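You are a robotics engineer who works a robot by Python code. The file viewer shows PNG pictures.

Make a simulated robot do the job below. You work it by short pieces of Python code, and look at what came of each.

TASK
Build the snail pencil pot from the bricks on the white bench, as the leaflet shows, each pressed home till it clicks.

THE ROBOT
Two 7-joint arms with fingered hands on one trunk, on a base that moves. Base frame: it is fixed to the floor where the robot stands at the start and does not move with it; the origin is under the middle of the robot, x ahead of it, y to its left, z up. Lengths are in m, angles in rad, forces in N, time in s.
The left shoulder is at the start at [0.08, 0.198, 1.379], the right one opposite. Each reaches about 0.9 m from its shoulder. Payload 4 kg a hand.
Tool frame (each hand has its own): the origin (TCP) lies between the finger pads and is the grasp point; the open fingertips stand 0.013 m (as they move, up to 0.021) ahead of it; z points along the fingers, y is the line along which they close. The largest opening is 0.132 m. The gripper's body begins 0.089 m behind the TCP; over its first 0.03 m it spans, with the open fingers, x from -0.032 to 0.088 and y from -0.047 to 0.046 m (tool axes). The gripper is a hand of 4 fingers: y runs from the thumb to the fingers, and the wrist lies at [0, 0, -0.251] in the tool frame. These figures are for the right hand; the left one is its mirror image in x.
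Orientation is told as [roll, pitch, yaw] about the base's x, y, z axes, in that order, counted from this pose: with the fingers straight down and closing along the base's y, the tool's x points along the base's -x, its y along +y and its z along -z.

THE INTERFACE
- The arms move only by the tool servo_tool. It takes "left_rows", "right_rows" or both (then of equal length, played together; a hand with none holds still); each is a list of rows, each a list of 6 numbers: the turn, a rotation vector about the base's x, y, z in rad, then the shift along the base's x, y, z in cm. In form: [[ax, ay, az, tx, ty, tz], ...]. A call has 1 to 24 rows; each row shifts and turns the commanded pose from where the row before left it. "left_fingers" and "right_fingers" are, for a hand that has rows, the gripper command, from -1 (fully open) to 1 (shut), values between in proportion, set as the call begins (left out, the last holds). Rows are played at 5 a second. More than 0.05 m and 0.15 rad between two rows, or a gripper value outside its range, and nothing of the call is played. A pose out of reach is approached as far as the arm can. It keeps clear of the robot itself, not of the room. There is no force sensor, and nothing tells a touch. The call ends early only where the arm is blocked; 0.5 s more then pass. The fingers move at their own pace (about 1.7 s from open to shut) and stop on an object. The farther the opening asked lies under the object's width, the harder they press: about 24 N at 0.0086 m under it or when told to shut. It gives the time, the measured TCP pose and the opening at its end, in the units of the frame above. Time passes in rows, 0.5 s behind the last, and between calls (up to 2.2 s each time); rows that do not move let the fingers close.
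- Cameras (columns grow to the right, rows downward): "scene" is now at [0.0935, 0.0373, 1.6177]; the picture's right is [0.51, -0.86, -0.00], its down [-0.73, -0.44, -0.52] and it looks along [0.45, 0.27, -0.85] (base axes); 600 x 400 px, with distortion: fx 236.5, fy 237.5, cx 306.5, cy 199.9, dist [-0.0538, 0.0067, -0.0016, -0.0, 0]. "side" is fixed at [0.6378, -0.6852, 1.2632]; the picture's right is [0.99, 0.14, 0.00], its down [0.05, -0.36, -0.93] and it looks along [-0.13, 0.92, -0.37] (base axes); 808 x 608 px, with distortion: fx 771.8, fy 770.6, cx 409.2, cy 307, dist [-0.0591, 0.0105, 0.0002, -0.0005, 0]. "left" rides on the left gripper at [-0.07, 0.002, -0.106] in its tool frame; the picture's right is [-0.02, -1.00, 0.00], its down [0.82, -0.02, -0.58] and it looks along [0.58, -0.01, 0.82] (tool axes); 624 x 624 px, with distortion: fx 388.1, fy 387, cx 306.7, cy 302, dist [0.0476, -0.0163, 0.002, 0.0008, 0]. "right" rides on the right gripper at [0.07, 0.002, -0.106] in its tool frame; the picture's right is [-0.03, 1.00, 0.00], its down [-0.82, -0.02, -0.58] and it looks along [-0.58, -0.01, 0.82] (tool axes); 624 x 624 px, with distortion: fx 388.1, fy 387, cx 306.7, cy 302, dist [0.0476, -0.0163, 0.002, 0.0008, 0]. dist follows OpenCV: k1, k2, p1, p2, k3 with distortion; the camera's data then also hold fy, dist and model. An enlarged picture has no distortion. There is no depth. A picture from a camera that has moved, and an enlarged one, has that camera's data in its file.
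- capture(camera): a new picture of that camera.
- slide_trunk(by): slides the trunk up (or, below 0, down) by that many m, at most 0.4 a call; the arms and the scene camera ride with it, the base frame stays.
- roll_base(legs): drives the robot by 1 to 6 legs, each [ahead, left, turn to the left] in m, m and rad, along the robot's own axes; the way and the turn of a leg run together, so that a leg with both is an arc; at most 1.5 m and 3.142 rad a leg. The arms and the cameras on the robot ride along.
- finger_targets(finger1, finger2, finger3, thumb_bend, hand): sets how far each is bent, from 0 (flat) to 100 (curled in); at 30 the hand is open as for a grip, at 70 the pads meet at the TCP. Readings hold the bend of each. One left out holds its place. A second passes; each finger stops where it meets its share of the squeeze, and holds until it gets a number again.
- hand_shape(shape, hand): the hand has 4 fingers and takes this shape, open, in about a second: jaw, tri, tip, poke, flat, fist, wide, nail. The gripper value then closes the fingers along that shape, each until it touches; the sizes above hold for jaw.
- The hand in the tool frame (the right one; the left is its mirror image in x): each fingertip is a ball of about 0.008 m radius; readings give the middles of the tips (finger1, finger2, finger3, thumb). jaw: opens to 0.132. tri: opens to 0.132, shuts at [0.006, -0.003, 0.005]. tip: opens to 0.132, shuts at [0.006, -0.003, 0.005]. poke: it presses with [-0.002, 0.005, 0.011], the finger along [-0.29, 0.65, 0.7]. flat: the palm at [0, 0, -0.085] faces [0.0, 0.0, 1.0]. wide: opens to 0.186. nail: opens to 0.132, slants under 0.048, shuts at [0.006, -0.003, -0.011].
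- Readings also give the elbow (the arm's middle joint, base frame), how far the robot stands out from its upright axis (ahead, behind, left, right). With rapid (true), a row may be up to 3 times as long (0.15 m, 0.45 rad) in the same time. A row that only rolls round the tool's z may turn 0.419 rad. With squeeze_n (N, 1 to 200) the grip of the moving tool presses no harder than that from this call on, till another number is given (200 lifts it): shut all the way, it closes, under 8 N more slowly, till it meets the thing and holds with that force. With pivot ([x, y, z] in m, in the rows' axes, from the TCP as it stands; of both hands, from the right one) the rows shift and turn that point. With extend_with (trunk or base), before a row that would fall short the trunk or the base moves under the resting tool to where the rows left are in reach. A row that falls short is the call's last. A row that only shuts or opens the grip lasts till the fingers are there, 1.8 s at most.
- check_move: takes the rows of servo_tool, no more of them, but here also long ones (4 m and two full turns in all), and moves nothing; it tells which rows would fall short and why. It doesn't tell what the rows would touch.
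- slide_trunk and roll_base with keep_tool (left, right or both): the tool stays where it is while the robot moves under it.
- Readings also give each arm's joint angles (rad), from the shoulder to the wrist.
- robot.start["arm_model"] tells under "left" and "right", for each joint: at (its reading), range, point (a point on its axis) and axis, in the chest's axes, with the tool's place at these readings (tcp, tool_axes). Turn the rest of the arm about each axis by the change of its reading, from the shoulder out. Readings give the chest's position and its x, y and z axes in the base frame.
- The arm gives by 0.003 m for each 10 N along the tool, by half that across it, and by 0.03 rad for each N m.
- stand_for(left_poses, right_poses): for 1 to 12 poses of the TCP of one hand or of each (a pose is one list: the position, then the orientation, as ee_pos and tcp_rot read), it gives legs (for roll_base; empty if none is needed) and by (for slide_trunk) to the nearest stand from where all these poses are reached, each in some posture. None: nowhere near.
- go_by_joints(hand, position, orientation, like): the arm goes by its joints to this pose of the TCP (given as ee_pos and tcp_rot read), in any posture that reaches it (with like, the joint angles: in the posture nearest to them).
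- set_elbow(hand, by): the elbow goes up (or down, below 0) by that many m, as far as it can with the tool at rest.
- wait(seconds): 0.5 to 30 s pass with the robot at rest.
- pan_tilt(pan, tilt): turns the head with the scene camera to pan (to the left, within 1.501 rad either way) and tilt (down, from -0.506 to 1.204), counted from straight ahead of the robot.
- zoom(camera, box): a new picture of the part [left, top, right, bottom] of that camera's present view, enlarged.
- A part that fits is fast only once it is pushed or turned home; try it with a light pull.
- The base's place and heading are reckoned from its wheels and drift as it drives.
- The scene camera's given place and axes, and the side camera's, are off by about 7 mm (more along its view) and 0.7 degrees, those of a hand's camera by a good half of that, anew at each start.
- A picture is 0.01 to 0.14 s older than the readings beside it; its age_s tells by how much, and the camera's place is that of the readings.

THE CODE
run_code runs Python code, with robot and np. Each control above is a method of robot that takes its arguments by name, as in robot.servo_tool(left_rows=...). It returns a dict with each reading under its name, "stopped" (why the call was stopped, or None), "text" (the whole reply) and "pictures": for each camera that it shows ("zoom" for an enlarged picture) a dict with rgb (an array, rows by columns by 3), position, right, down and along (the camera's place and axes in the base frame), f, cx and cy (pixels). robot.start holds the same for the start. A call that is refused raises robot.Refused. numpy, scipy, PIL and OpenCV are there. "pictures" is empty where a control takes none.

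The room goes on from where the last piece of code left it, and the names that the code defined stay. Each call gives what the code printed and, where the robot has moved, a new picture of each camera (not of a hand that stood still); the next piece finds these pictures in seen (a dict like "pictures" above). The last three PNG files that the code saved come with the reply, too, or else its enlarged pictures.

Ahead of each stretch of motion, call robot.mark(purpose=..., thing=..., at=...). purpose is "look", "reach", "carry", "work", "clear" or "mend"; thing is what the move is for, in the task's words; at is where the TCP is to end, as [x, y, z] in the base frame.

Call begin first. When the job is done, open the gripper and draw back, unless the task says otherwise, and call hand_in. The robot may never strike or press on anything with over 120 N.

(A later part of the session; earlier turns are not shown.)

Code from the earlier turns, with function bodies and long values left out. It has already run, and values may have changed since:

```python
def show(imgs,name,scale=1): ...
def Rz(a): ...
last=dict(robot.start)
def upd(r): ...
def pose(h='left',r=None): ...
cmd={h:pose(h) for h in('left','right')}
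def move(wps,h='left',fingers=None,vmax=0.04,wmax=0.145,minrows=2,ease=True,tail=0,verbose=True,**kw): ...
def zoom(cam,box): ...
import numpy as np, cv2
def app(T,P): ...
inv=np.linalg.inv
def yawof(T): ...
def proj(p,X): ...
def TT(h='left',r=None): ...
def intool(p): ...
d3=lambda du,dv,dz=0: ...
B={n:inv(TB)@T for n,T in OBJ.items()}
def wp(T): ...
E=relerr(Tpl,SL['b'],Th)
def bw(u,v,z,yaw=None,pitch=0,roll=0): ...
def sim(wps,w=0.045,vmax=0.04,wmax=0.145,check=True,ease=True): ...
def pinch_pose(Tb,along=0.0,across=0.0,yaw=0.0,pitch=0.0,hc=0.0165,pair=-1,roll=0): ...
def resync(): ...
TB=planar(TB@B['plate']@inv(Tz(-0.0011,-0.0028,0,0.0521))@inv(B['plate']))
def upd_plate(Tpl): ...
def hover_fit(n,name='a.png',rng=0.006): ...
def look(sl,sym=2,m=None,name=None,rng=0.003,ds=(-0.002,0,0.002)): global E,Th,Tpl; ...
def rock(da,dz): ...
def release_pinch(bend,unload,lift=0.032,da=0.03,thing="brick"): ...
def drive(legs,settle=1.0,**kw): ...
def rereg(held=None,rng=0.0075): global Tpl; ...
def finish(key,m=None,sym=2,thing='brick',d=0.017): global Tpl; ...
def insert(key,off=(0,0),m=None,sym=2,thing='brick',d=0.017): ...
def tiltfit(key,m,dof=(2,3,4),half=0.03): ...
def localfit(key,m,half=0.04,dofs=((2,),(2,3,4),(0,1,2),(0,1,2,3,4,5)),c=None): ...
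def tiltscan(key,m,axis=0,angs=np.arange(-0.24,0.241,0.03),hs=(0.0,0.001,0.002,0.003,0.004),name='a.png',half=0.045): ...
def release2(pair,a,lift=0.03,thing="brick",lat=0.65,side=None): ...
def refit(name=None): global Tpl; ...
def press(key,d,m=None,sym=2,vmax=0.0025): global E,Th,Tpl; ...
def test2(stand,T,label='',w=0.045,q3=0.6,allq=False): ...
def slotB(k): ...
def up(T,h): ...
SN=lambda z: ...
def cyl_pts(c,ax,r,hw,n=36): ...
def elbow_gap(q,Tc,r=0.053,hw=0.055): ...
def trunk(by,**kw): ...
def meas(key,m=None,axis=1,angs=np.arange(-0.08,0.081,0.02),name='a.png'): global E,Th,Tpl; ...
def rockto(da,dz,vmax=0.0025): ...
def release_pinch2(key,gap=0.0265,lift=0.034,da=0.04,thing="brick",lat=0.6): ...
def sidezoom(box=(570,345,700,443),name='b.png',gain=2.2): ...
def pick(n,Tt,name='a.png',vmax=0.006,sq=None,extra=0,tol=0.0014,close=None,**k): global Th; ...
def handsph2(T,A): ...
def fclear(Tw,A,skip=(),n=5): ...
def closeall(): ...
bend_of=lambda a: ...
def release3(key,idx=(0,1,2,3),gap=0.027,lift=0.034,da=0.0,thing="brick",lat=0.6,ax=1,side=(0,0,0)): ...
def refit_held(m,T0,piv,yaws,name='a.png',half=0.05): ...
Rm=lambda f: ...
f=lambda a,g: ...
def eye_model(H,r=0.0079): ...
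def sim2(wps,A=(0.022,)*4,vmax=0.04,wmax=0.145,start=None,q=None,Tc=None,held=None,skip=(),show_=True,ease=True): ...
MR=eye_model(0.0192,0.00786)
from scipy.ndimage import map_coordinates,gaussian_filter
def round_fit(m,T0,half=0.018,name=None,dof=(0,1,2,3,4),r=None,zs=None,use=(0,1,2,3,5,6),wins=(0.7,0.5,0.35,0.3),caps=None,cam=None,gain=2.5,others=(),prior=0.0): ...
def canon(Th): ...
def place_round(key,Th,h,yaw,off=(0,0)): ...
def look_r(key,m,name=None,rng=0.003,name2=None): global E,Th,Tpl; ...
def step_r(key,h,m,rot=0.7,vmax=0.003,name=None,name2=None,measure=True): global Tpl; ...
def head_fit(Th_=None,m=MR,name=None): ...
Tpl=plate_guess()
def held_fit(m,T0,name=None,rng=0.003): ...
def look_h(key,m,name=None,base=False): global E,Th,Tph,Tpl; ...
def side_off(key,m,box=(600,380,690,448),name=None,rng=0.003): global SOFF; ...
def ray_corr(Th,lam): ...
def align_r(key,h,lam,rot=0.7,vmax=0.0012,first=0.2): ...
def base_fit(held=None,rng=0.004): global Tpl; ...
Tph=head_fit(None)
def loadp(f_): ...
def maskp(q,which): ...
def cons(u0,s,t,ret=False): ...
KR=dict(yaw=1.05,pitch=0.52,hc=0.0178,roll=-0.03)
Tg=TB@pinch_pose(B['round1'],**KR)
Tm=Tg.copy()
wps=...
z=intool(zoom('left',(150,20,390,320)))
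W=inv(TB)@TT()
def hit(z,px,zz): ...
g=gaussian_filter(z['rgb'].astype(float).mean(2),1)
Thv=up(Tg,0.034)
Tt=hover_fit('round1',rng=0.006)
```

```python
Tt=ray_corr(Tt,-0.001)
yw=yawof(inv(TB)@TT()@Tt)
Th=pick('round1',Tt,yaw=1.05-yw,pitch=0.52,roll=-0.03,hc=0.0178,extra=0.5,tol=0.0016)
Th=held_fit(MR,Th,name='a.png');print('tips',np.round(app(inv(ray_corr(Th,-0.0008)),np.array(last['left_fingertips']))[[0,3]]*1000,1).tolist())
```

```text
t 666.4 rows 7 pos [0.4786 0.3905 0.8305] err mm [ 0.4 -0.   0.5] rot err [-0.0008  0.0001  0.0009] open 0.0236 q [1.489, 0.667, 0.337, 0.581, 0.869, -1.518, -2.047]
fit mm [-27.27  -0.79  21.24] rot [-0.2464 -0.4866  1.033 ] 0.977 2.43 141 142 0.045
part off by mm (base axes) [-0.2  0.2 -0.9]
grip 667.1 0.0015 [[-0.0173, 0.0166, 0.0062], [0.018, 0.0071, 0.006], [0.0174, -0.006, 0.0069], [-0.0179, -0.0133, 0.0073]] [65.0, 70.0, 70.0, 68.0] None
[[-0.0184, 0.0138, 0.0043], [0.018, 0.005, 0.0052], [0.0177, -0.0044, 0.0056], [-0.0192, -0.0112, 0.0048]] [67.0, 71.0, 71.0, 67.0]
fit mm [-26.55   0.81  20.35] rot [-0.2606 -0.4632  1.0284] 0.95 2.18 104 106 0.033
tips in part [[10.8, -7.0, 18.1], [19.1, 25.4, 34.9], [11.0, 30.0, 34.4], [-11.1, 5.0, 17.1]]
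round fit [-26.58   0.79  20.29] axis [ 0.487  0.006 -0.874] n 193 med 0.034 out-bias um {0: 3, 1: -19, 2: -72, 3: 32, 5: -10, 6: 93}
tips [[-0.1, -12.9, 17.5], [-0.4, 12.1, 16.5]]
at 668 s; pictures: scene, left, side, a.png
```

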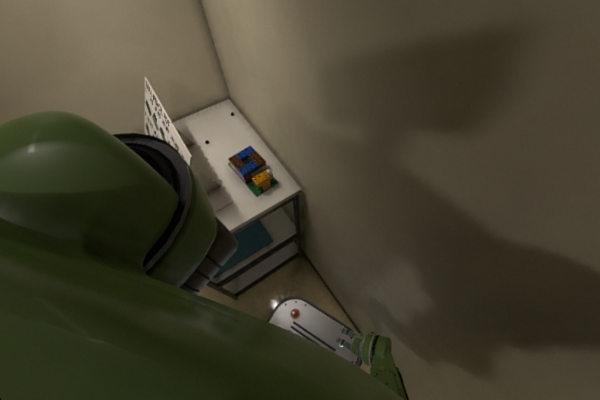

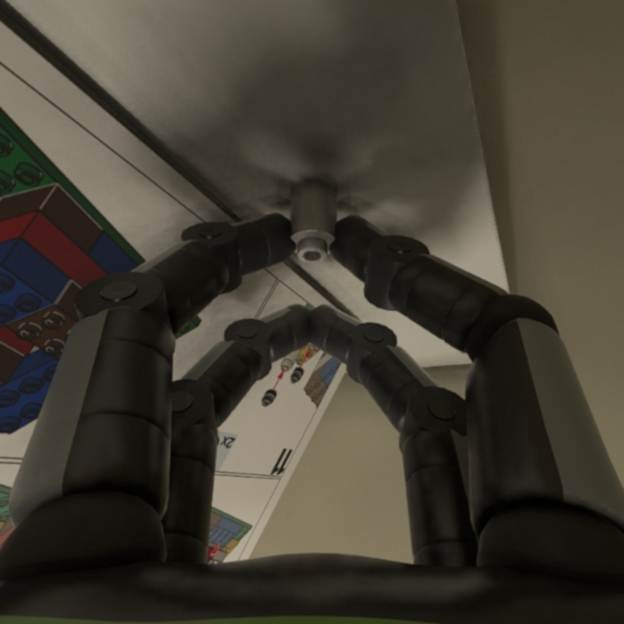

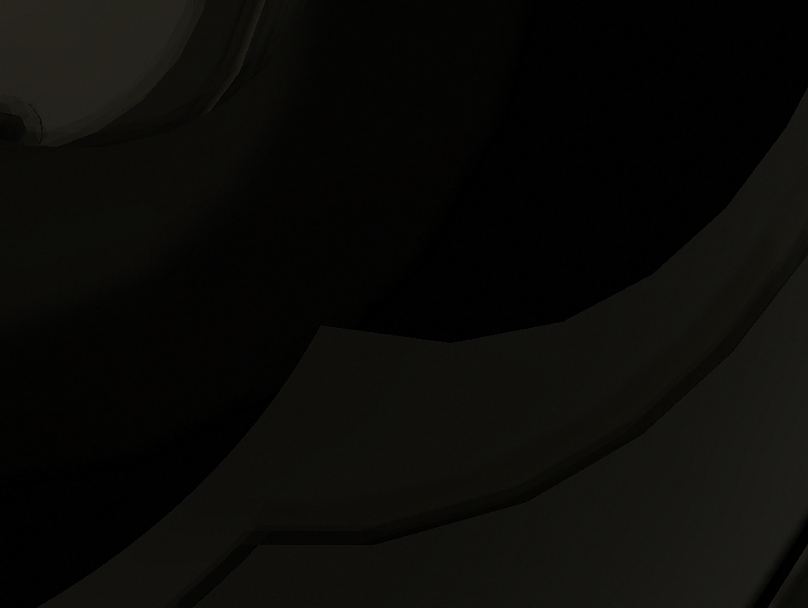

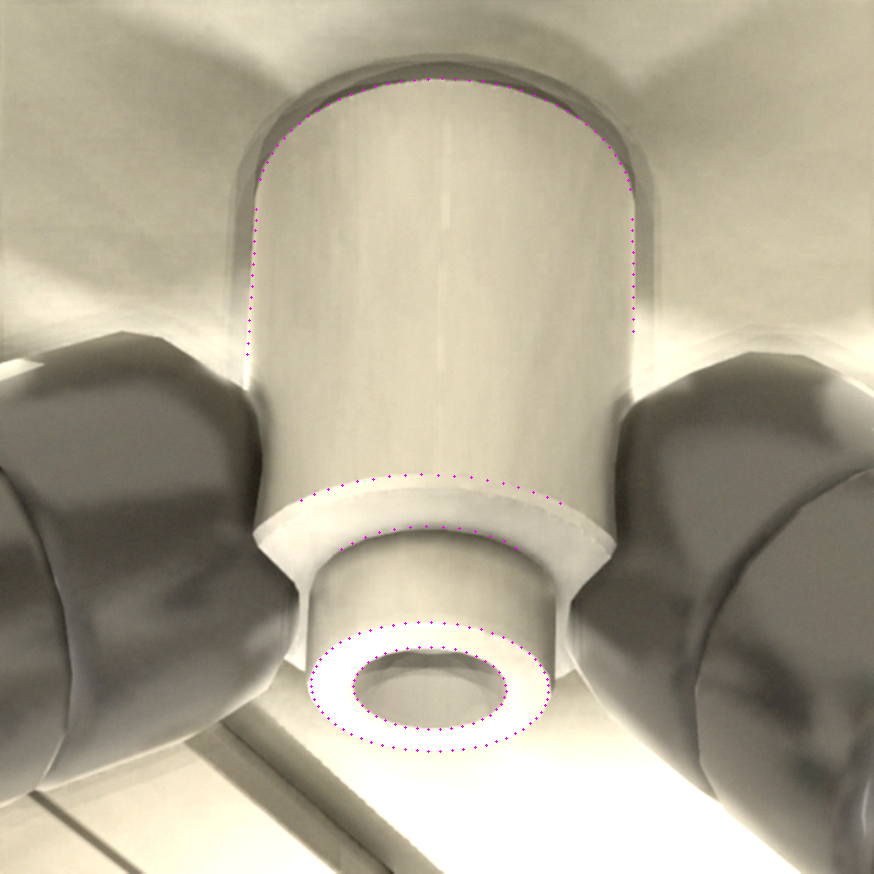

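```python
del_=None
LB=np.array([0.086,0,0.801]);LT=np.array([0.231,0,1.065])
Th=canon(Th);Tp=place_round('s1',ray_corr(Th,-0.0008),0.013,0.908)
robot.mark(purpose="carry",thing="white round brick",at=[float(x) for x in Tp[:3,3]-[0,0,0.013]])
Rk=cmd['left'][1];r=trunk(0.147);cmd['left']=(cmd['left'][0],Rk);resync()
Th=held_fit(MR,Th,name='a.png');Tp=place_round('s1',ray_corr(Th,-0.0008),0.013,0.908)
fclear(place_round('s1',Th,0.0,0.908),[0.0195,0.005,0.005,0.0195])
wps=[bw(0.04,0.098,0.862,1.5,0.08),bw(0.085,0.026,0.852,1.53,0.0),bw(0.2,0.027,0.848,1.53,0.0),bw(0.26,0.034,0.848,1.53,0.0),bw(0.305,0.04,0.857,1.45,0.0),bw(0.35,0.05,0.906,1.25,0.2),(Tp[:3,3]+d3(-0.008,-0.008,0.006),Tp[:3,:3]),wp(Tp)]
sim2(wps,A=(0.013,0.005,0.005,0.013),held=Th)
```

```text
trunk 669.9 None [0.484, -0.474, 1.4186] [0.4777, 0.3897, 0.9779]
round fit [-26.54   0.83  20.32] axis [ 0.485  0.009 -0.874] n 196 med 0.027 out-bias um {0: 4, 1: -26, 2: -86, 3: 34, 5: -9, 6: 26}
hand clearance mm {'head': 5.4, 's2': 12.7, 'neck': 24.1, 'l': 33.5, 'j': 39.0}
0 [0.059 0.397 0.974] q [ 1.49  0.61  0.38  0.62 -1.55 -2.01] e0 arm w/l 254 150 hand w/l 406 84 black1 272 part gap 280 z 0.943 
1 [0.058 0.376 0.966] q [ 1.49  0.5   0.45  0.7  -1.61 -1.93] e0 arm w/l 254 140 hand w/l 406 80 black1 271 part gap 279 z 0.936 
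2 [0.056 0.34  0.953] q [ 1.49  0.34  0.55  0.8  -1.69 -1.83] e0 arm w/l 254 129 hand w/l 407 75 black1 269 part gap 283 z 0.923 
3 [0.053 0.304 0.939] q [ 1.5   0.21  0.62  0.89 -1.75 -1.74] e0 arm w/l 254 124 hand w/l 407 70 k 270 part gap 292 z 0.911 
4 [0.051 0.268 0.926] q [ 1.51  0.08  0.67  0.97 -1.81 -1.67] e0 arm w/l 254 124 hand w/l 408 64 k 263 part gap 294 z 0.898 
5 [0.049 0.233 0.912] q [ 1.52 -0.03  0.72  1.04 -1.85 -1.61] e0 arm w/l 252 129 hand w/l 409 59 k 256 part gap 293 z 0.886 
6 [0.046 0.197 0.899] q [ 1.53 -0.13  0.75  1.1  -1.88 -1.55] e0 arm w/l 246 131 hand w/l 410 54 k 254 part gap 298 z 0.873 
7 [0.044 0.161 0.886] q [ 1.54 -0.23  0.77  1.16 -1.91 -1.5 ] e0 arm w/l 240 131 hand w/l 412 48 k 255 part gap 303 z 0.861 
8 [0.042 0.125 0.872] q [ 1.56 -0.32  0.78  1.21 -1.92 -1.46] e0 arm w/l 234 133 hand w/l 414 43 k 256 part gap 309 z 0.849 
9 [0.045 0.09  0.861] q [ 1.56 -0.4   0.79  1.27 -1.94 -1.42] e0 arm w/l 228 132 hand w/l 410 37 l 255 part gap 310 z 0.839 
10 [0.065 0.058 0.856] q [ 1.53 -0.51  0.82  1.34 -1.96 -1.36] e0 arm w/l 223 117 hand w/l 389 24 l 239 part gap 294 z 0.835 
11 [0.085 0.026 0.852] q [ 1.49 -0.62  0.83  1.41 -1.98 -1.3 ] e0 arm w/l 221 106 hand w/l 369 40 l 228 part gap 279 z 0.832 
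12 [0.123 0.026 0.851] q [ 1.36 -0.66  0.84  1.43 -1.96 -1.18] e0 arm w/l 233 76 hand w/l 330 32 l 192 part gap 241 z 0.830 
13 [0.161 0.027 0.849] q [ 1.22 -0.68  0.85  1.43 -1.95 -1.04] e0 arm w/l 247 48 hand w/l 292 19 l 158 part gap 205 z 0.829 
14 [0.2   0.027 0.848] q [ 1.07 -0.68  0.86  1.41 -1.94 -0.9 ] e0 arm w/l 254 26 hand w/l 254 18 head 123 part gap 169 z 0.828 
15 [0.238 0.031 0.848] q [ 0.93 -0.66  0.87  1.37 -1.94 -0.77] e0 arm w/l 217 17 hand w/l 216 20 head 86 part gap 132 z 0.828 
16 [0.275 0.036 0.851] q [ 0.81 -0.61  0.89  1.33 -1.95 -0.66] e0 arm w/l 180 27 hand w/l 179 30 head 51 part gap 99 z 0.831 
17 [0.309 0.041 0.862] q [ 0.71 -0.58  0.91  1.31 -1.97 -0.62] e0 arm w/l 147 53 hand w/l 145 52 head 27 part gap 75 z 0.841 
18 [0.331 0.046 0.886] q [ 0.63 -0.62  0.92  1.4  -1.93 -0.67] e0 arm w/l 132 84 hand w/l 123 75 head 24 part gap 61 z 0.863 
19 [0.351 0.051 0.906] q [ 0.58 -0.65  0.92  1.49 -1.87 -0.74] e0 arm w/l 122 108 hand w/l 104 83 head 30 part gap 44 z 0.881 
20 [0.36  0.059 0.908] q [ 0.59 -0.67  0.87  1.55 -1.73 -0.91] e0 arm w/l 131 106 hand w/l 99 85 head 31 part gap 32 z 0.881 
21 [0.368 0.067 0.91 ] q [ 0.61 -0.68  0.82  1.6  -1.6  -1.09] e0 arm w/l 141 101 hand w/l 95 86 head 26 part gap 21 z 0.881 
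22 [0.374 0.073 0.911] q [ 0.63 -0.68  0.78  1.62 -1.5  -1.23] e0 arm w/l 149 97 hand w/l 92 86 head 25 part gap 15 z 0.881 
23 [0.378 0.076 0.912] q [ 0.64 -0.68  0.76  1.64 -1.44 -1.32] e0 arm w/l 154 93 hand w/l 91 84 head 24 part gap 14 z 0.881 
24 [0.384 0.082 0.908] q [ 0.63 -0.65  0.75  1.61 -1.43 -1.32] e0 arm w/l 148 90 hand w/l 85 83 head 19 part gap 10 z 0.877 
25 [0.386 0.085 0.906] q [ 0.63 -0.64  0.75  1.6  -1.43 -1.32] e0 arm w/l 146 88 hand w/l 83 83 head 17 part gap 8 z 0.875
at 670 s; pictures: scene, right, left, side, a.png
```

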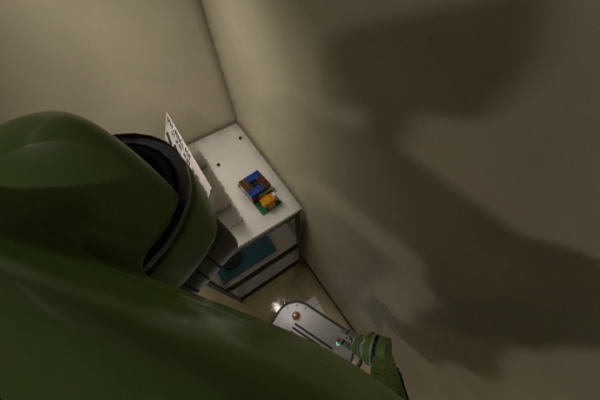

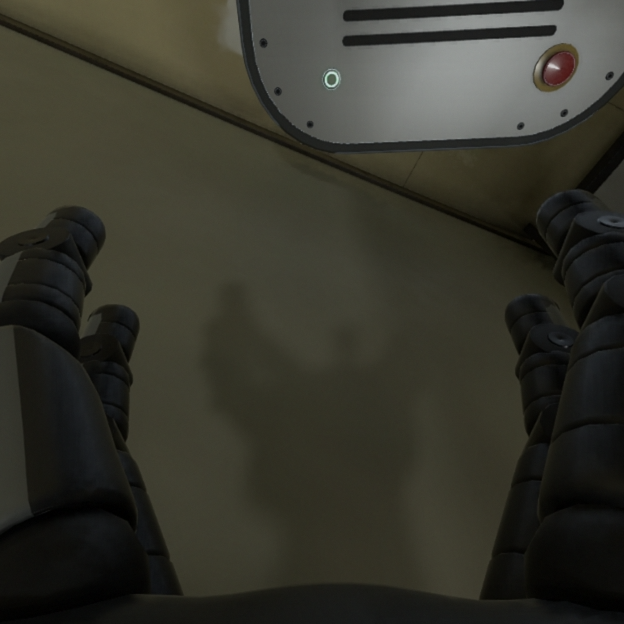

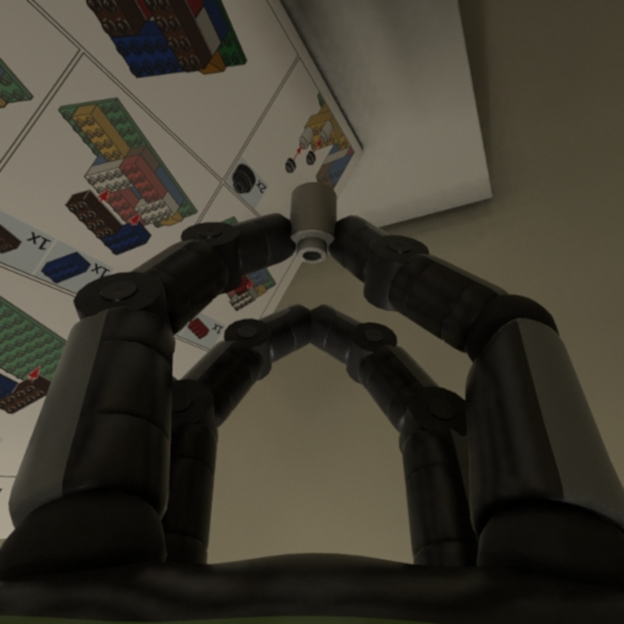

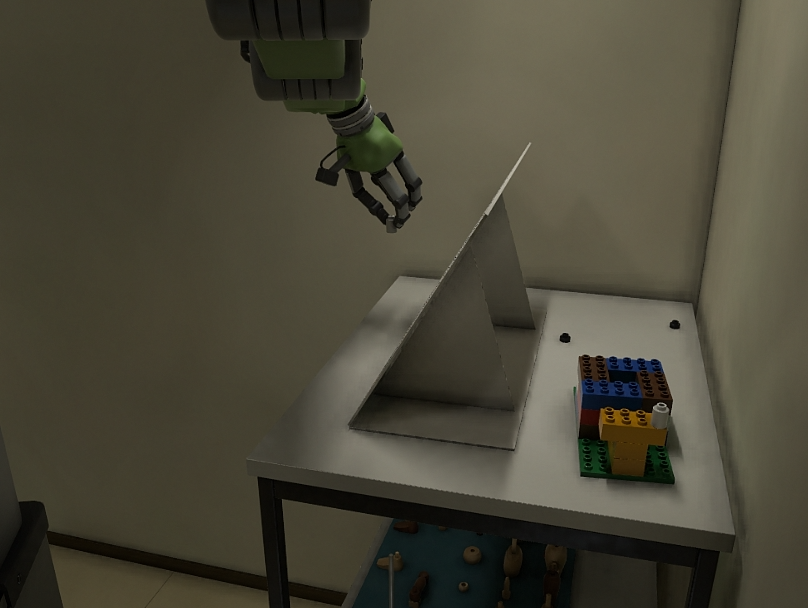

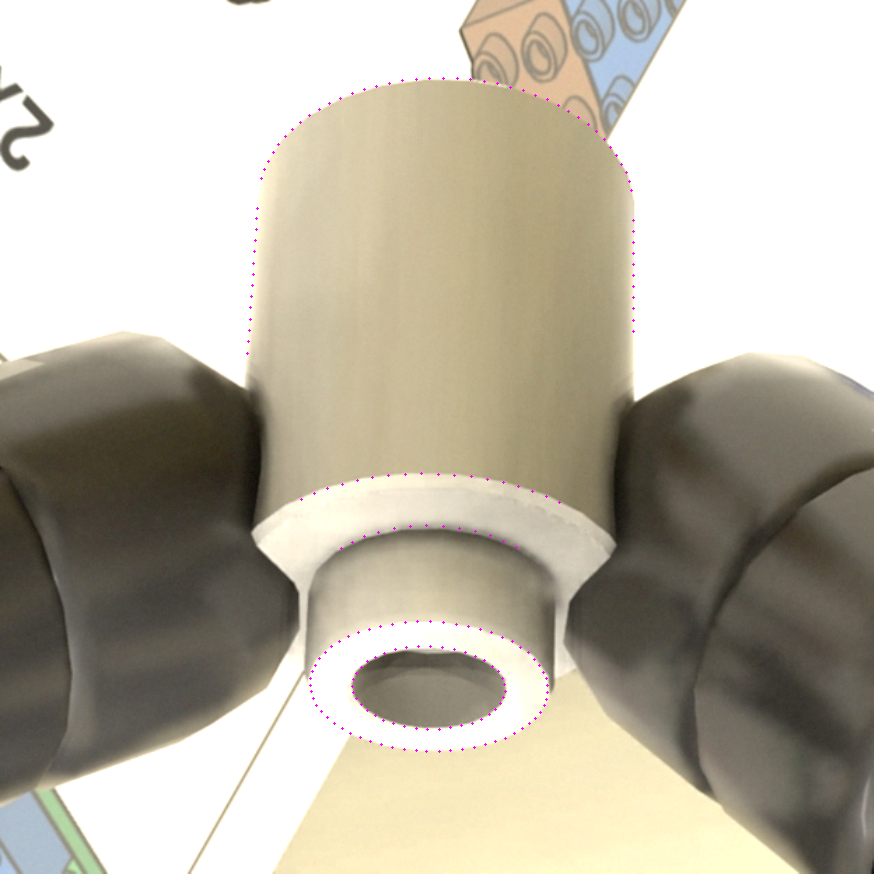

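```python
Tp=place_round('s1',ray_corr(Th,-0.0008),0.013,1.25)
fclear(place_round('s1',Th,0.0,1.25),[0.0195,0.005,0.005,0.0195])
wps=[bw(0.04,0.098,0.862,1.5,0.08),bw(0.085,0.026,0.852,1.53,0.0),bw(0.2,0.027,0.848,1.53,0.0),bw(0.26,0.034,0.848,1.53,0.0),bw(0.305,0.04,0.857,1.48,0.0),bw(0.352,0.052,0.906,1.38,0.2),(Tp[:3,3]+d3(-0.006,-0.008,0.005),Tp[:3,:3]),wp(Tp)]
q=sim2(wps,A=(0.013,0.005,0.005,0.013),held=Th,show_=False,vmax=0.043,wmax=0.148);print(np.round(q,2))
if sim(wps,w=0.012,vmax=0.043,wmax=0.148):
    r=move(wps,vmax=0.043,wmax=0.148,tail=0)
    if not r['stopped']:
        r=upd(robot.capture(camera='left')) if False else None
        look_h('s1',MR,name='b.png');e2,lam=side_off('s1',MR,box=(585,380,675,448),rng=0.004,name='a.png')
```

```text
hand clearance mm {'head': 4.5, 's2': 10.5, 'neck': 23.7, 'l': 30.6, 'j': 39.4}
[ 0.49 -0.65  0.78  1.56  0.25 -1.44 -0.8 ]
rows 23 min clearance mm [wall,left wall,leaflet] arm [113. 276.  18.] @ [17  0 14] hand [ 75. 192.  19.] @ [22  0  9] ik 0.0 q end [ 0.49 -0.65  0.78  1.56  0.25 -1.44 -0.8 ]
t 675.6 rows 23 pos [0.7516 0.0275 0.9072] err mm [-0.  -1.4  1.1] rot err [0.0006 0.0002 0.0006] open 0.0044 q [0.499, -0.689, 0.845, 1.524, 0.244, -1.414, -0.819]
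round fit [-26.74   0.86  20.05] axis [ 0.483  0.006 -0.875] n 196 med 0.037 out-bias um {0: 4, 1: -40, 2: 10, 3: 5, 5: -10, 6: 78}
head vs slot mm [-0.36  0.35  0.32] axis [0.0117 0.0224 0.9997] 330 341 0.058
held vs slot on head: mm [ 1.71 -0.96 12.62] axis [-0.003 -0.029  1.   ] tips [[-0.4, -12.8, 17.9], [-0.7, 12.2, 16.9]]
round fit [745.9   15.98 882.03] axis [-0.002 -0.005  1.   ] n 192 med 0.056 out-bias um {0: 20, 1: -39, 2: -97, 3: -10, 5: -275, 6: 4}
side: shift [-0.5  5.5] 0.87 537 0.058 seen off (right,up) mm [-0.39 -0.1 ] depth corr mm -0.68 rest [-0.24 -0.24] => offset [ 2.18 -1.18 13.06]
at 676 s; pictures: scene, left, side, b.png, a.png
```

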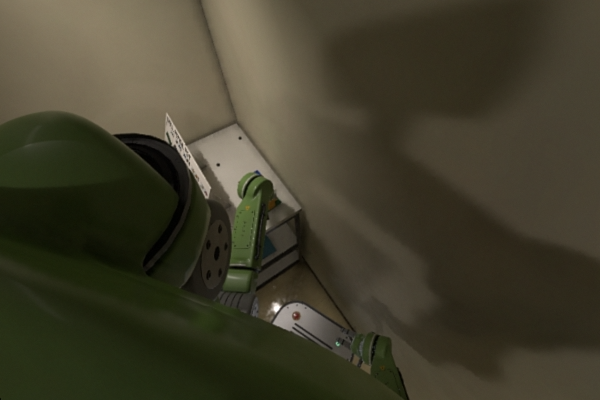

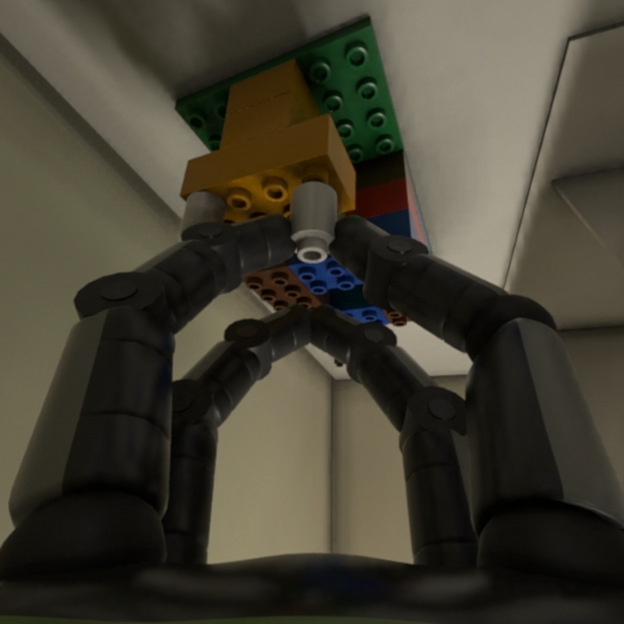

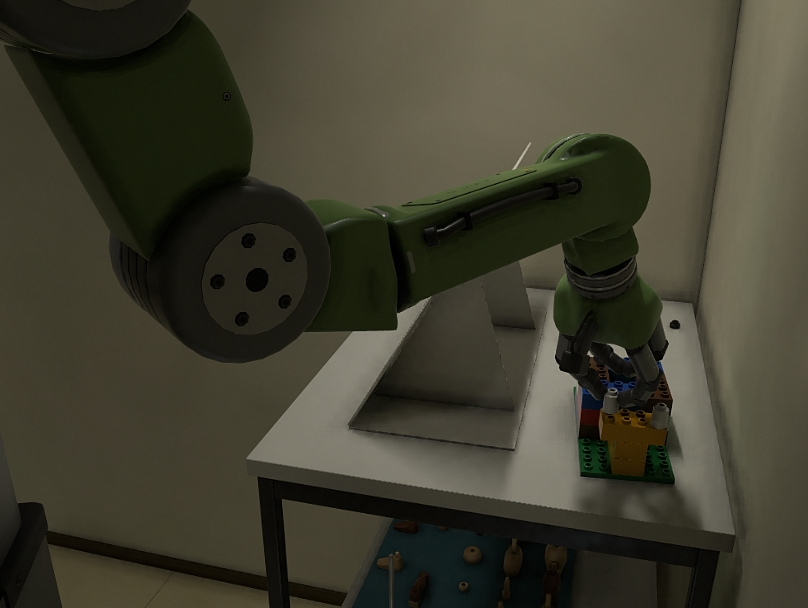

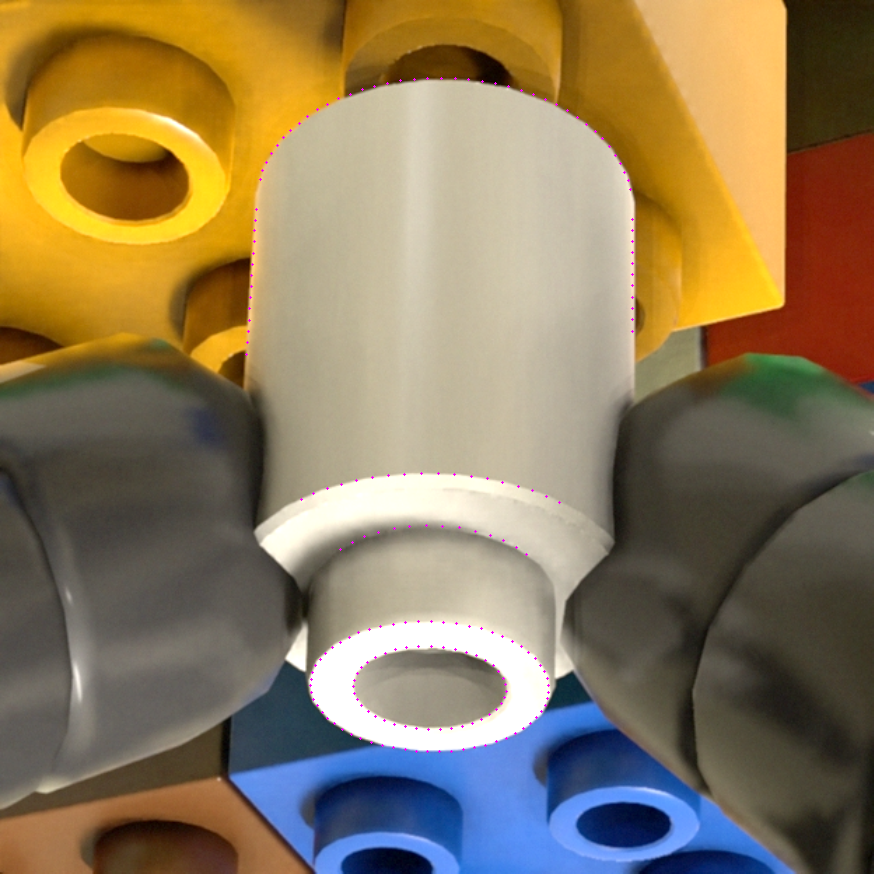

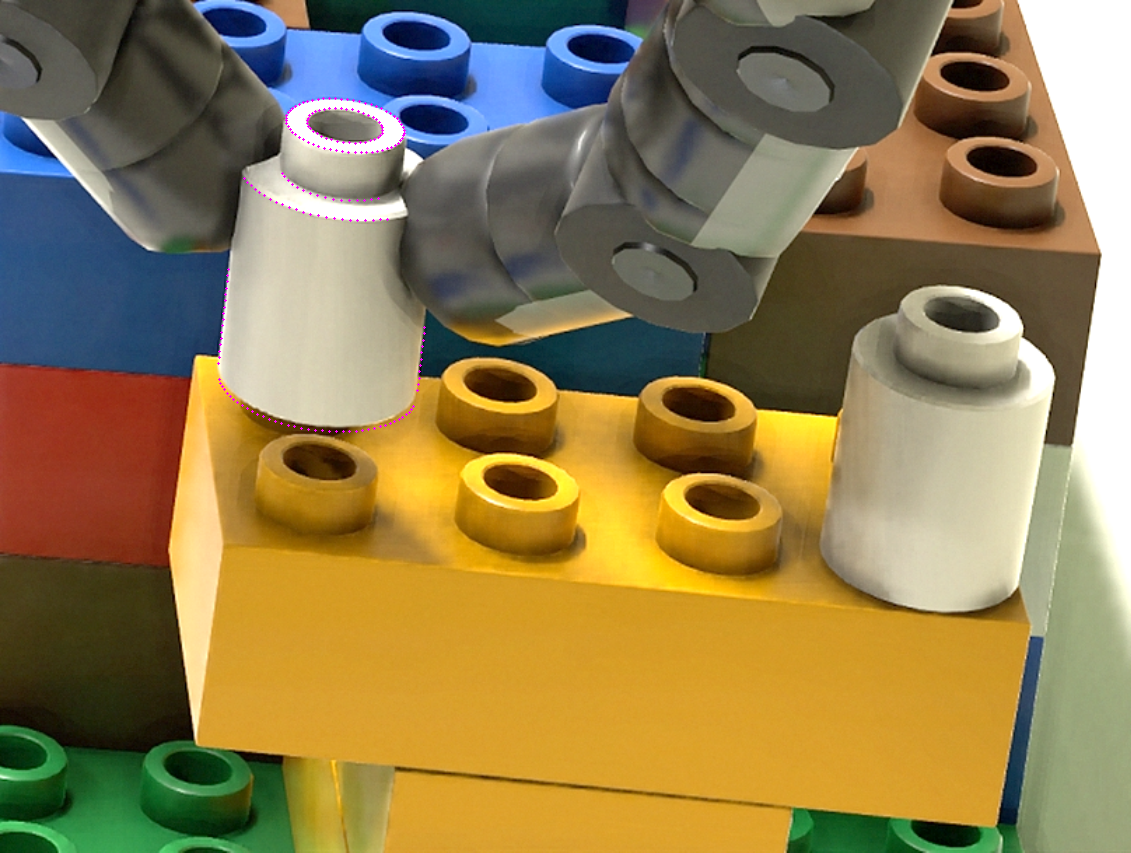

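```python
def go_rows(ds):
    """plain translation rows, given in the plate's axes (m)"""
    p,R=cmd['left'];A=R@Tpl[:3,:3];A=Rz(np.arctan2(A[1,0],A[0,0]));D=[A@np.array(d,float) for d in ds]
    r=upd(robot.servo_tool(left_rows=[[0.,0.,0.]+[float(x*100) for x in d] for d in D]))
    if r['stopped']:print('STOPPED',r['stopped']);cmd['left']=pose('left')
    else:cmd['left']=(p+sum(D),R)
    print('t',r['time'],'err mm',np.round((pose()[0]-cmd['left'][0])*1000,1));return r
upd_plate(Tpl)
dz=0.0057-e2[2]
go_rows([[-e2[0]*0.6,-e2[1]*0.6,dz*0.2],[-e2[0]*0.4,-e2[1]*0.4,dz*0.4],[0,0,dz*0.4],[0,0,0]])
look_h('s1',MR);e2,lam=side_off('s1',MR,box=(585,380,675,448),rng=0.0025,name='a.png')
```

```text
plate at [0.3922 0.163 ] -1.4608 z 0.7979
t 676.6 err mm [-0.4 -1.1  0.5]
round fit [-26.77   0.98  19.78] axis [ 0.483  0.019 -0.875] n 200 med 0.039 out-bias um {0: 5, 1: -48, 2: 3, 3: 4, 5: -10, 6: 83}
head vs slot mm [-0.32  0.32  0.38] axis [0.0089 0.0232 0.9997] 278 285 0.059
held vs slot on head: mm [-0.91  0.27  5.02] axis [ 0.005 -0.017  1.   ] tips [[-0.3, -12.5, 17.8], [-0.3, 12.7, 16.9]]
round fit [746.96  18.74 874.62] axis [ 0.01  -0.015  1.   ] n 201 med 0.058 out-bias um {0: -1, 1: -33, 2: -78, 3: -4, 5: -243, 6: -27}
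side: shift [0.  5.5] 0.52 463 0.062 seen off (right,up) mm [-0.41  0.05] depth corr mm -1.11 rest [-0.17 -0.18] => offset [-0.15 -0.09  5.74]
at 677 s; pictures: scene, left, side, a.png
```

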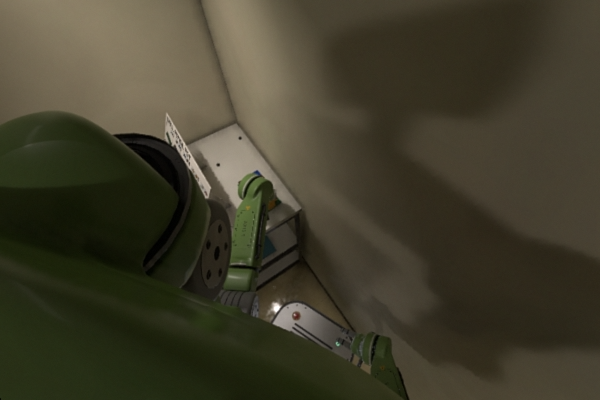

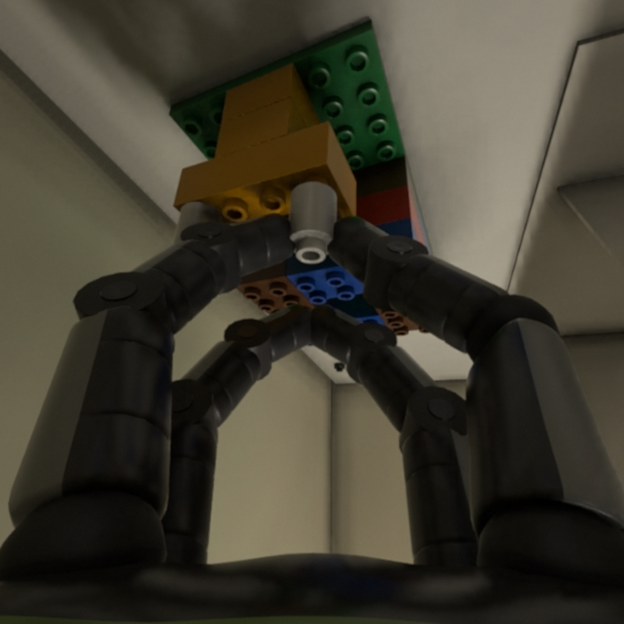

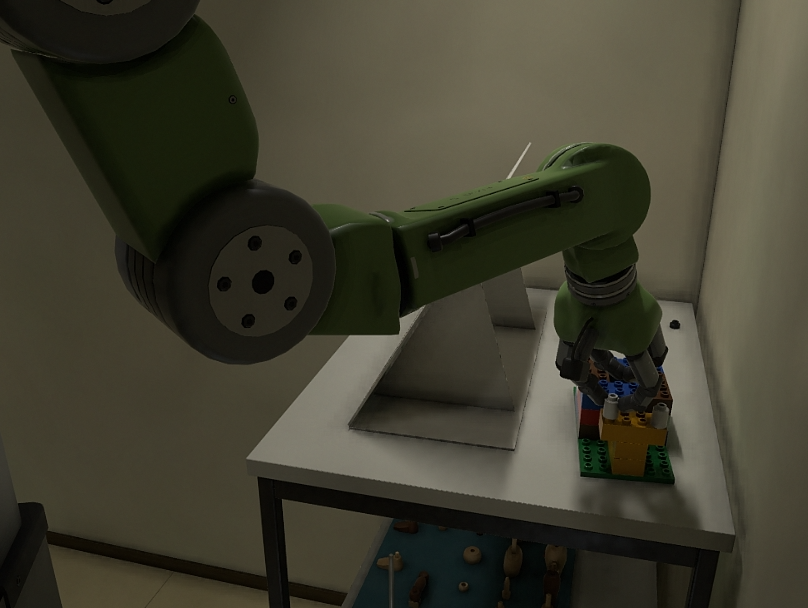

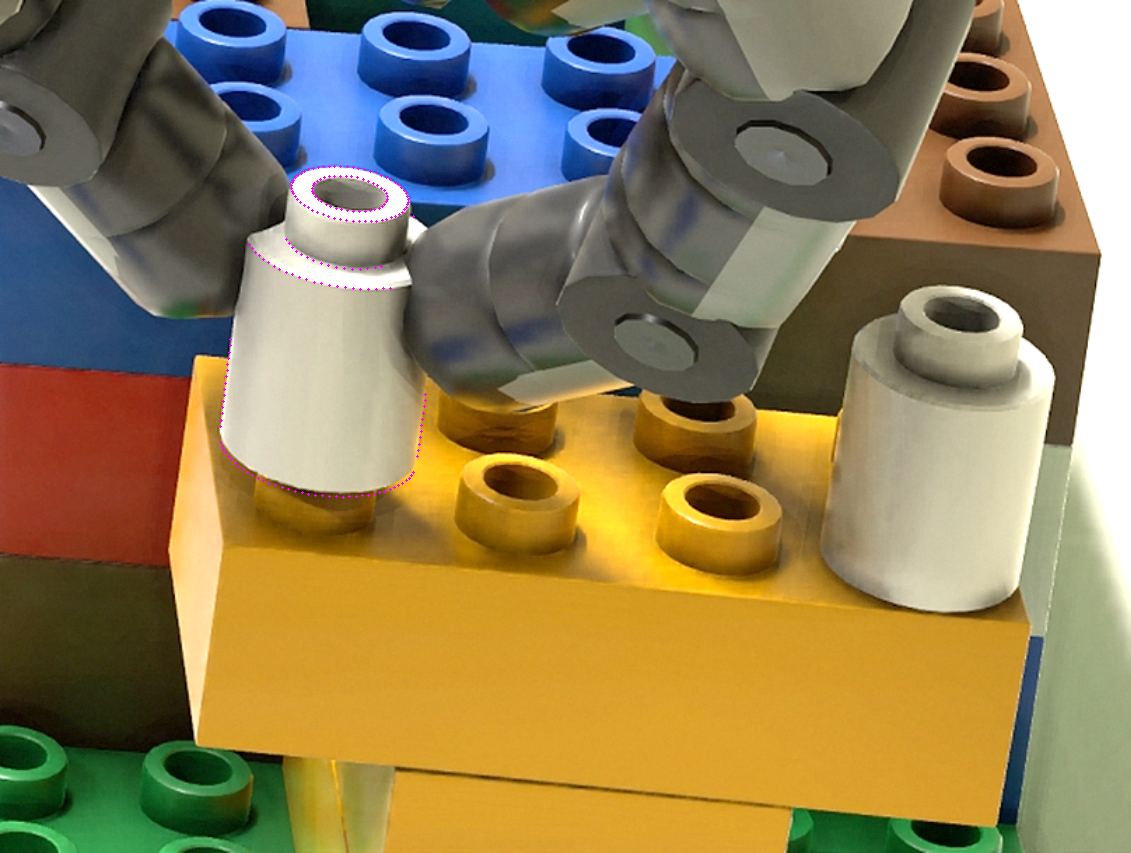

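```python
robot.mark(purpose="work",thing="white round brick",at=[float(x) for x in cmd['left'][0]-[0,0,0.0057]])
go_rows([[0.0002,0.00005,-0.001],[0,0,-0.0026],[0,0,0]])
look_h('s1',MR);e2,lam=side_off('s1',MR,box=(585,380,675,448),rng=0.0025,name='a.png')
```

```text
t 677.3 err mm [-0.9 -0.4  2.5]
round fit [-26.71   0.97  19.51] axis [ 0.482  0.024 -0.876] n 200 med 0.034 out-bias um {0: 4, 1: -43, 2: -10, 3: 4, 5: -9, 6: 88}
head vs slot mm [-0.29  0.35  0.31] axis [0.0065 0.0219 0.9997] 244 257 0.052
held vs slot on head: mm [-0.72  0.02  3.5 ] axis [ 0.013 -0.013  1.   ] tips [[-0.2, -12.4, 17.6], [-0.2, 12.8, 16.5]]
round fit [746.66  18.51 873.18] axis [ 0.014 -0.022  1.   ] n 201 med 0.056 out-bias um {0: 0, 1: -57, 2: -80, 3: -6, 5: -245, 6: -28}
side: shift [0. 5.] 0.56 439 0.063 seen off (right,up) mm [-0.4   0.09] depth corr mm -1.18 rest [-0.15 -0.15] => offset [ 0.1  -0.37  4.26]
at 677 s; pictures: scene, side, a.png
```

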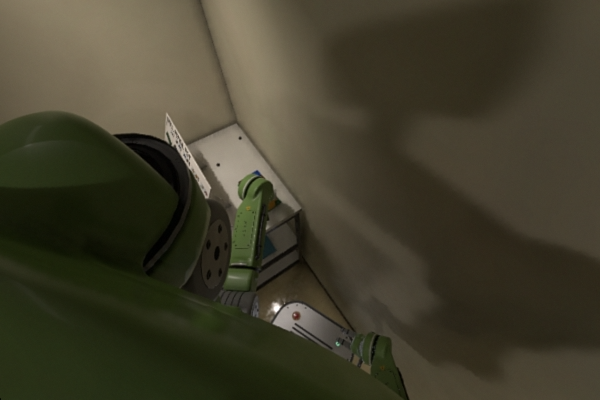

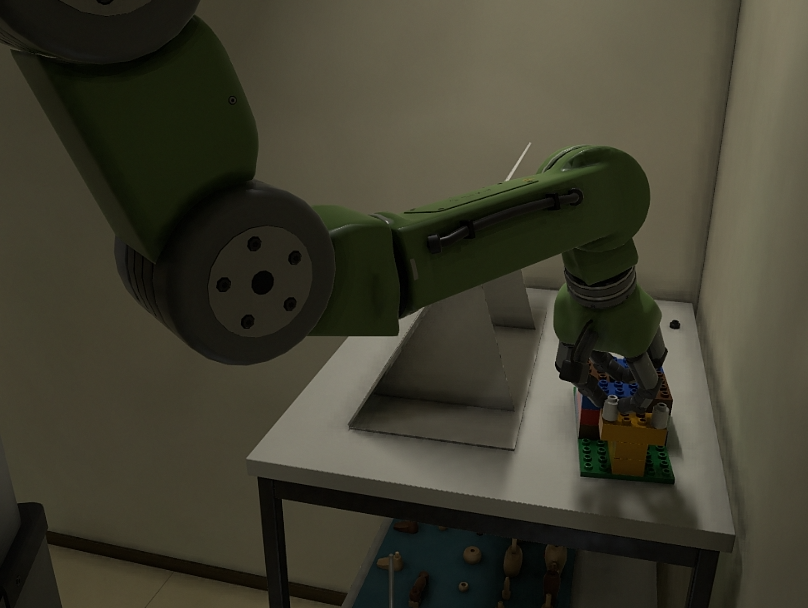

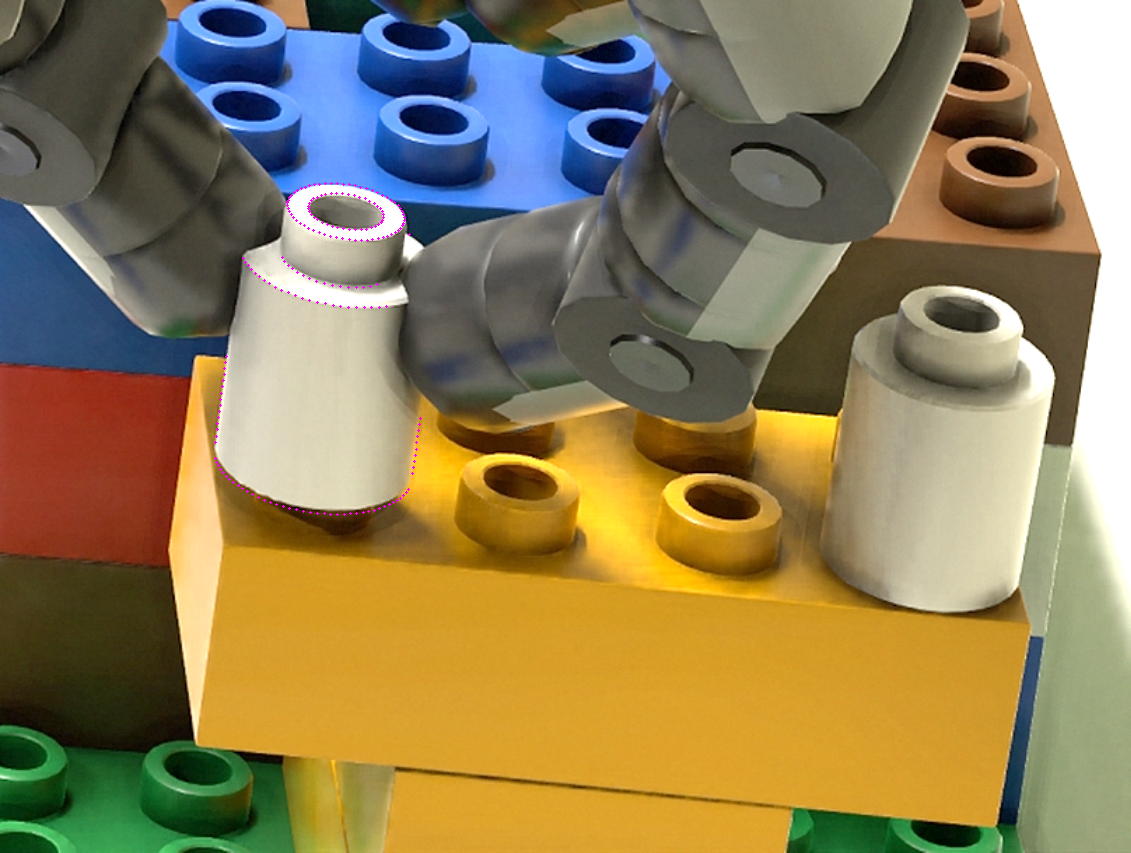

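```python
go_rows([[0,0,0.0026],[-0.0005,0.00075,0.0004],[0,0,-0.0026],[0,0,0]])
look_h('s1',MR);e2,lam=side_off('s1',MR,box=(585,380,675,448),rng=0.0025,name='a.png')
```

```text
t 678.2 err mm [-0.8 -0.3  1.3]
round fit [-27.07   0.92  19.34] axis [ 0.511  0.028 -0.859] n 200 med 0.038 out-bias um {0: 17, 1: -41, 2: -72, 3: 4, 5: -11, 6: 92}
head vs slot mm [-0.23  0.28  0.36] axis [0.0093 0.017  0.9998] 266 273 0.054
held vs slot on head: mm [-1.87  1.15  3.17] axis [-0.019  0.009  1.   ] tips [[-0.4, -12.4, 17.7], [-0.3, 12.8, 16.5]]
round fit [747.58  19.44 872.73] axis [0.029 0.006 1.   ] n 206 med 0.089 out-bias um {0: -2, 1: -60, 2: -90, 3: -16, 5: -210, 6: 0}
side: shift [0. 6.] 0.54 440 0.057 seen off (right,up) mm [-0.38  0.18] depth corr mm -1.35 rest [-0.09 -0.09] => offset [-0.94  0.71  4.05]
at 678 s; pictures: scene, side, a.png
```

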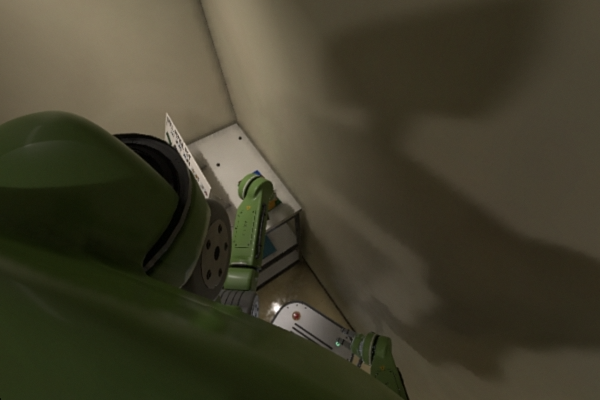

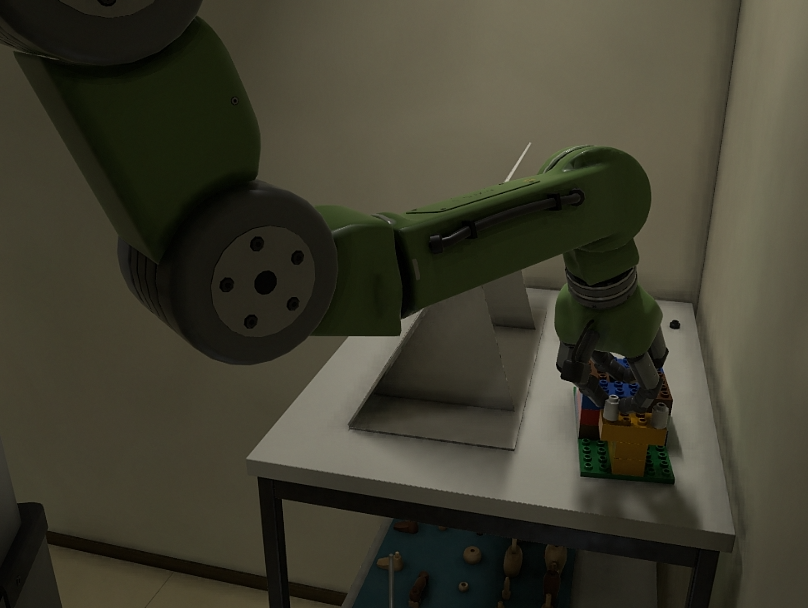

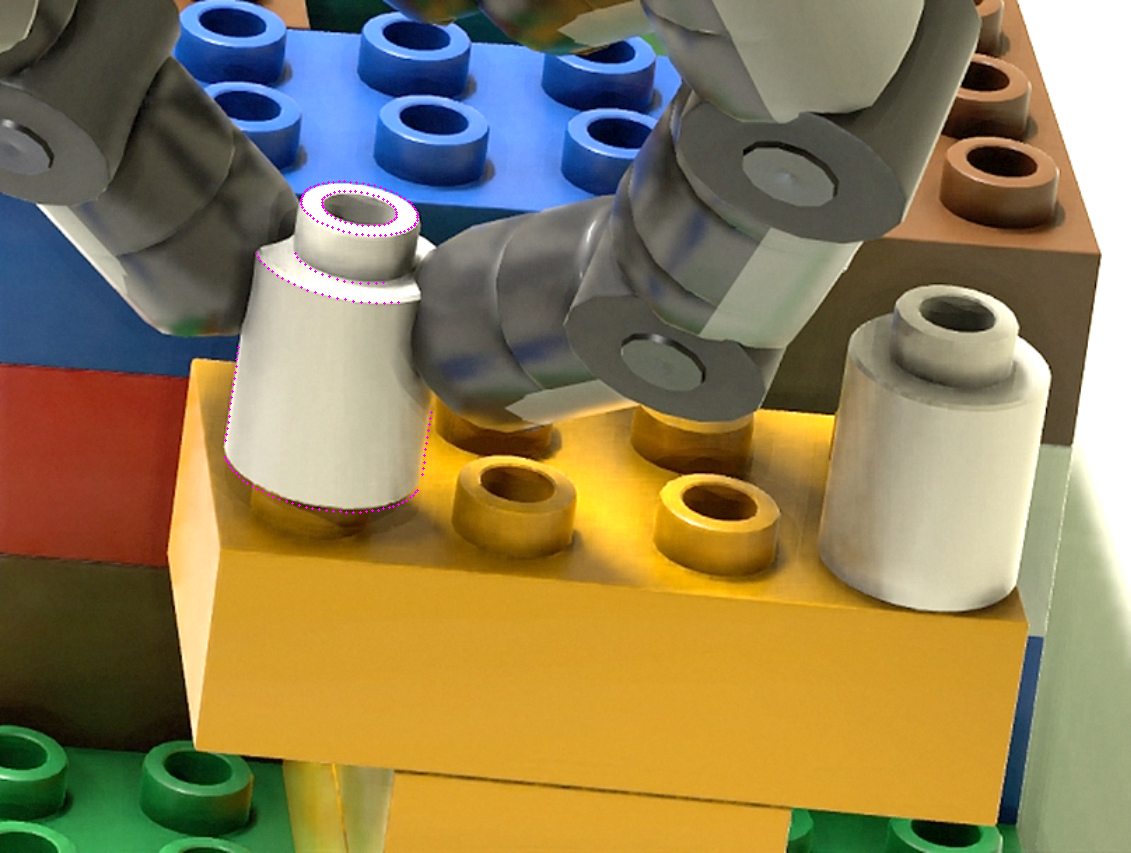

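```python
def tc(e):
    t=Tph[:3,:3].T@np.array([1.,0,0]);t[2]=0;t/=np.linalg.norm(t);c=np.array([t[1],-t[0],0]);return t,c
def rep():
    t,c=tc(None);e=E[:3,3];ax=(inv(Tph)@Th)[:3,2]
    print('hand-only: t %.2f c %.2f h %.2f  tilt t %.3f c %.3f'%(e@t*1000,e@c*1000,e[2]*1000,ax@t,ax@c));return t,c
t,c=rep()
go_rows([list(-0.0007*t-0.00025*c+[0,0,0.0026]),[0,0,0]])
look_h('s1',MR);rep()
```

```text
hand-only: t 2.18 c 0.28 h 3.17  tilt t 0.021 c 0.000
t 678.7 err mm [-0.6  0.1  1. ]
round fit [-26.72   1.    19.75] axis [ 0.479  0.023 -0.877] n 200 med 0.035 out-bias um {0: 4, 1: -41, 2: -26, 3: 5, 5: -14, 6: 80}
head vs slot mm [0.03 0.09 0.34] axis [0.0178 0.0054 0.9998] 246 259 0.054
held vs slot on head: mm [-1.2   0.58  3.14] axis [0.001 0.003 1.   ] tips [[-0.3, -12.4, 17.8], [-0.2, 12.8, 16.8]]
hand-only: t 1.33 c 0.04 h 3.14  tilt t 0.001 c 0.003
at 679 s; pictures: scene, side, 1904_zoom.png, 1905_zoom.png, 1906_zoom.png
```

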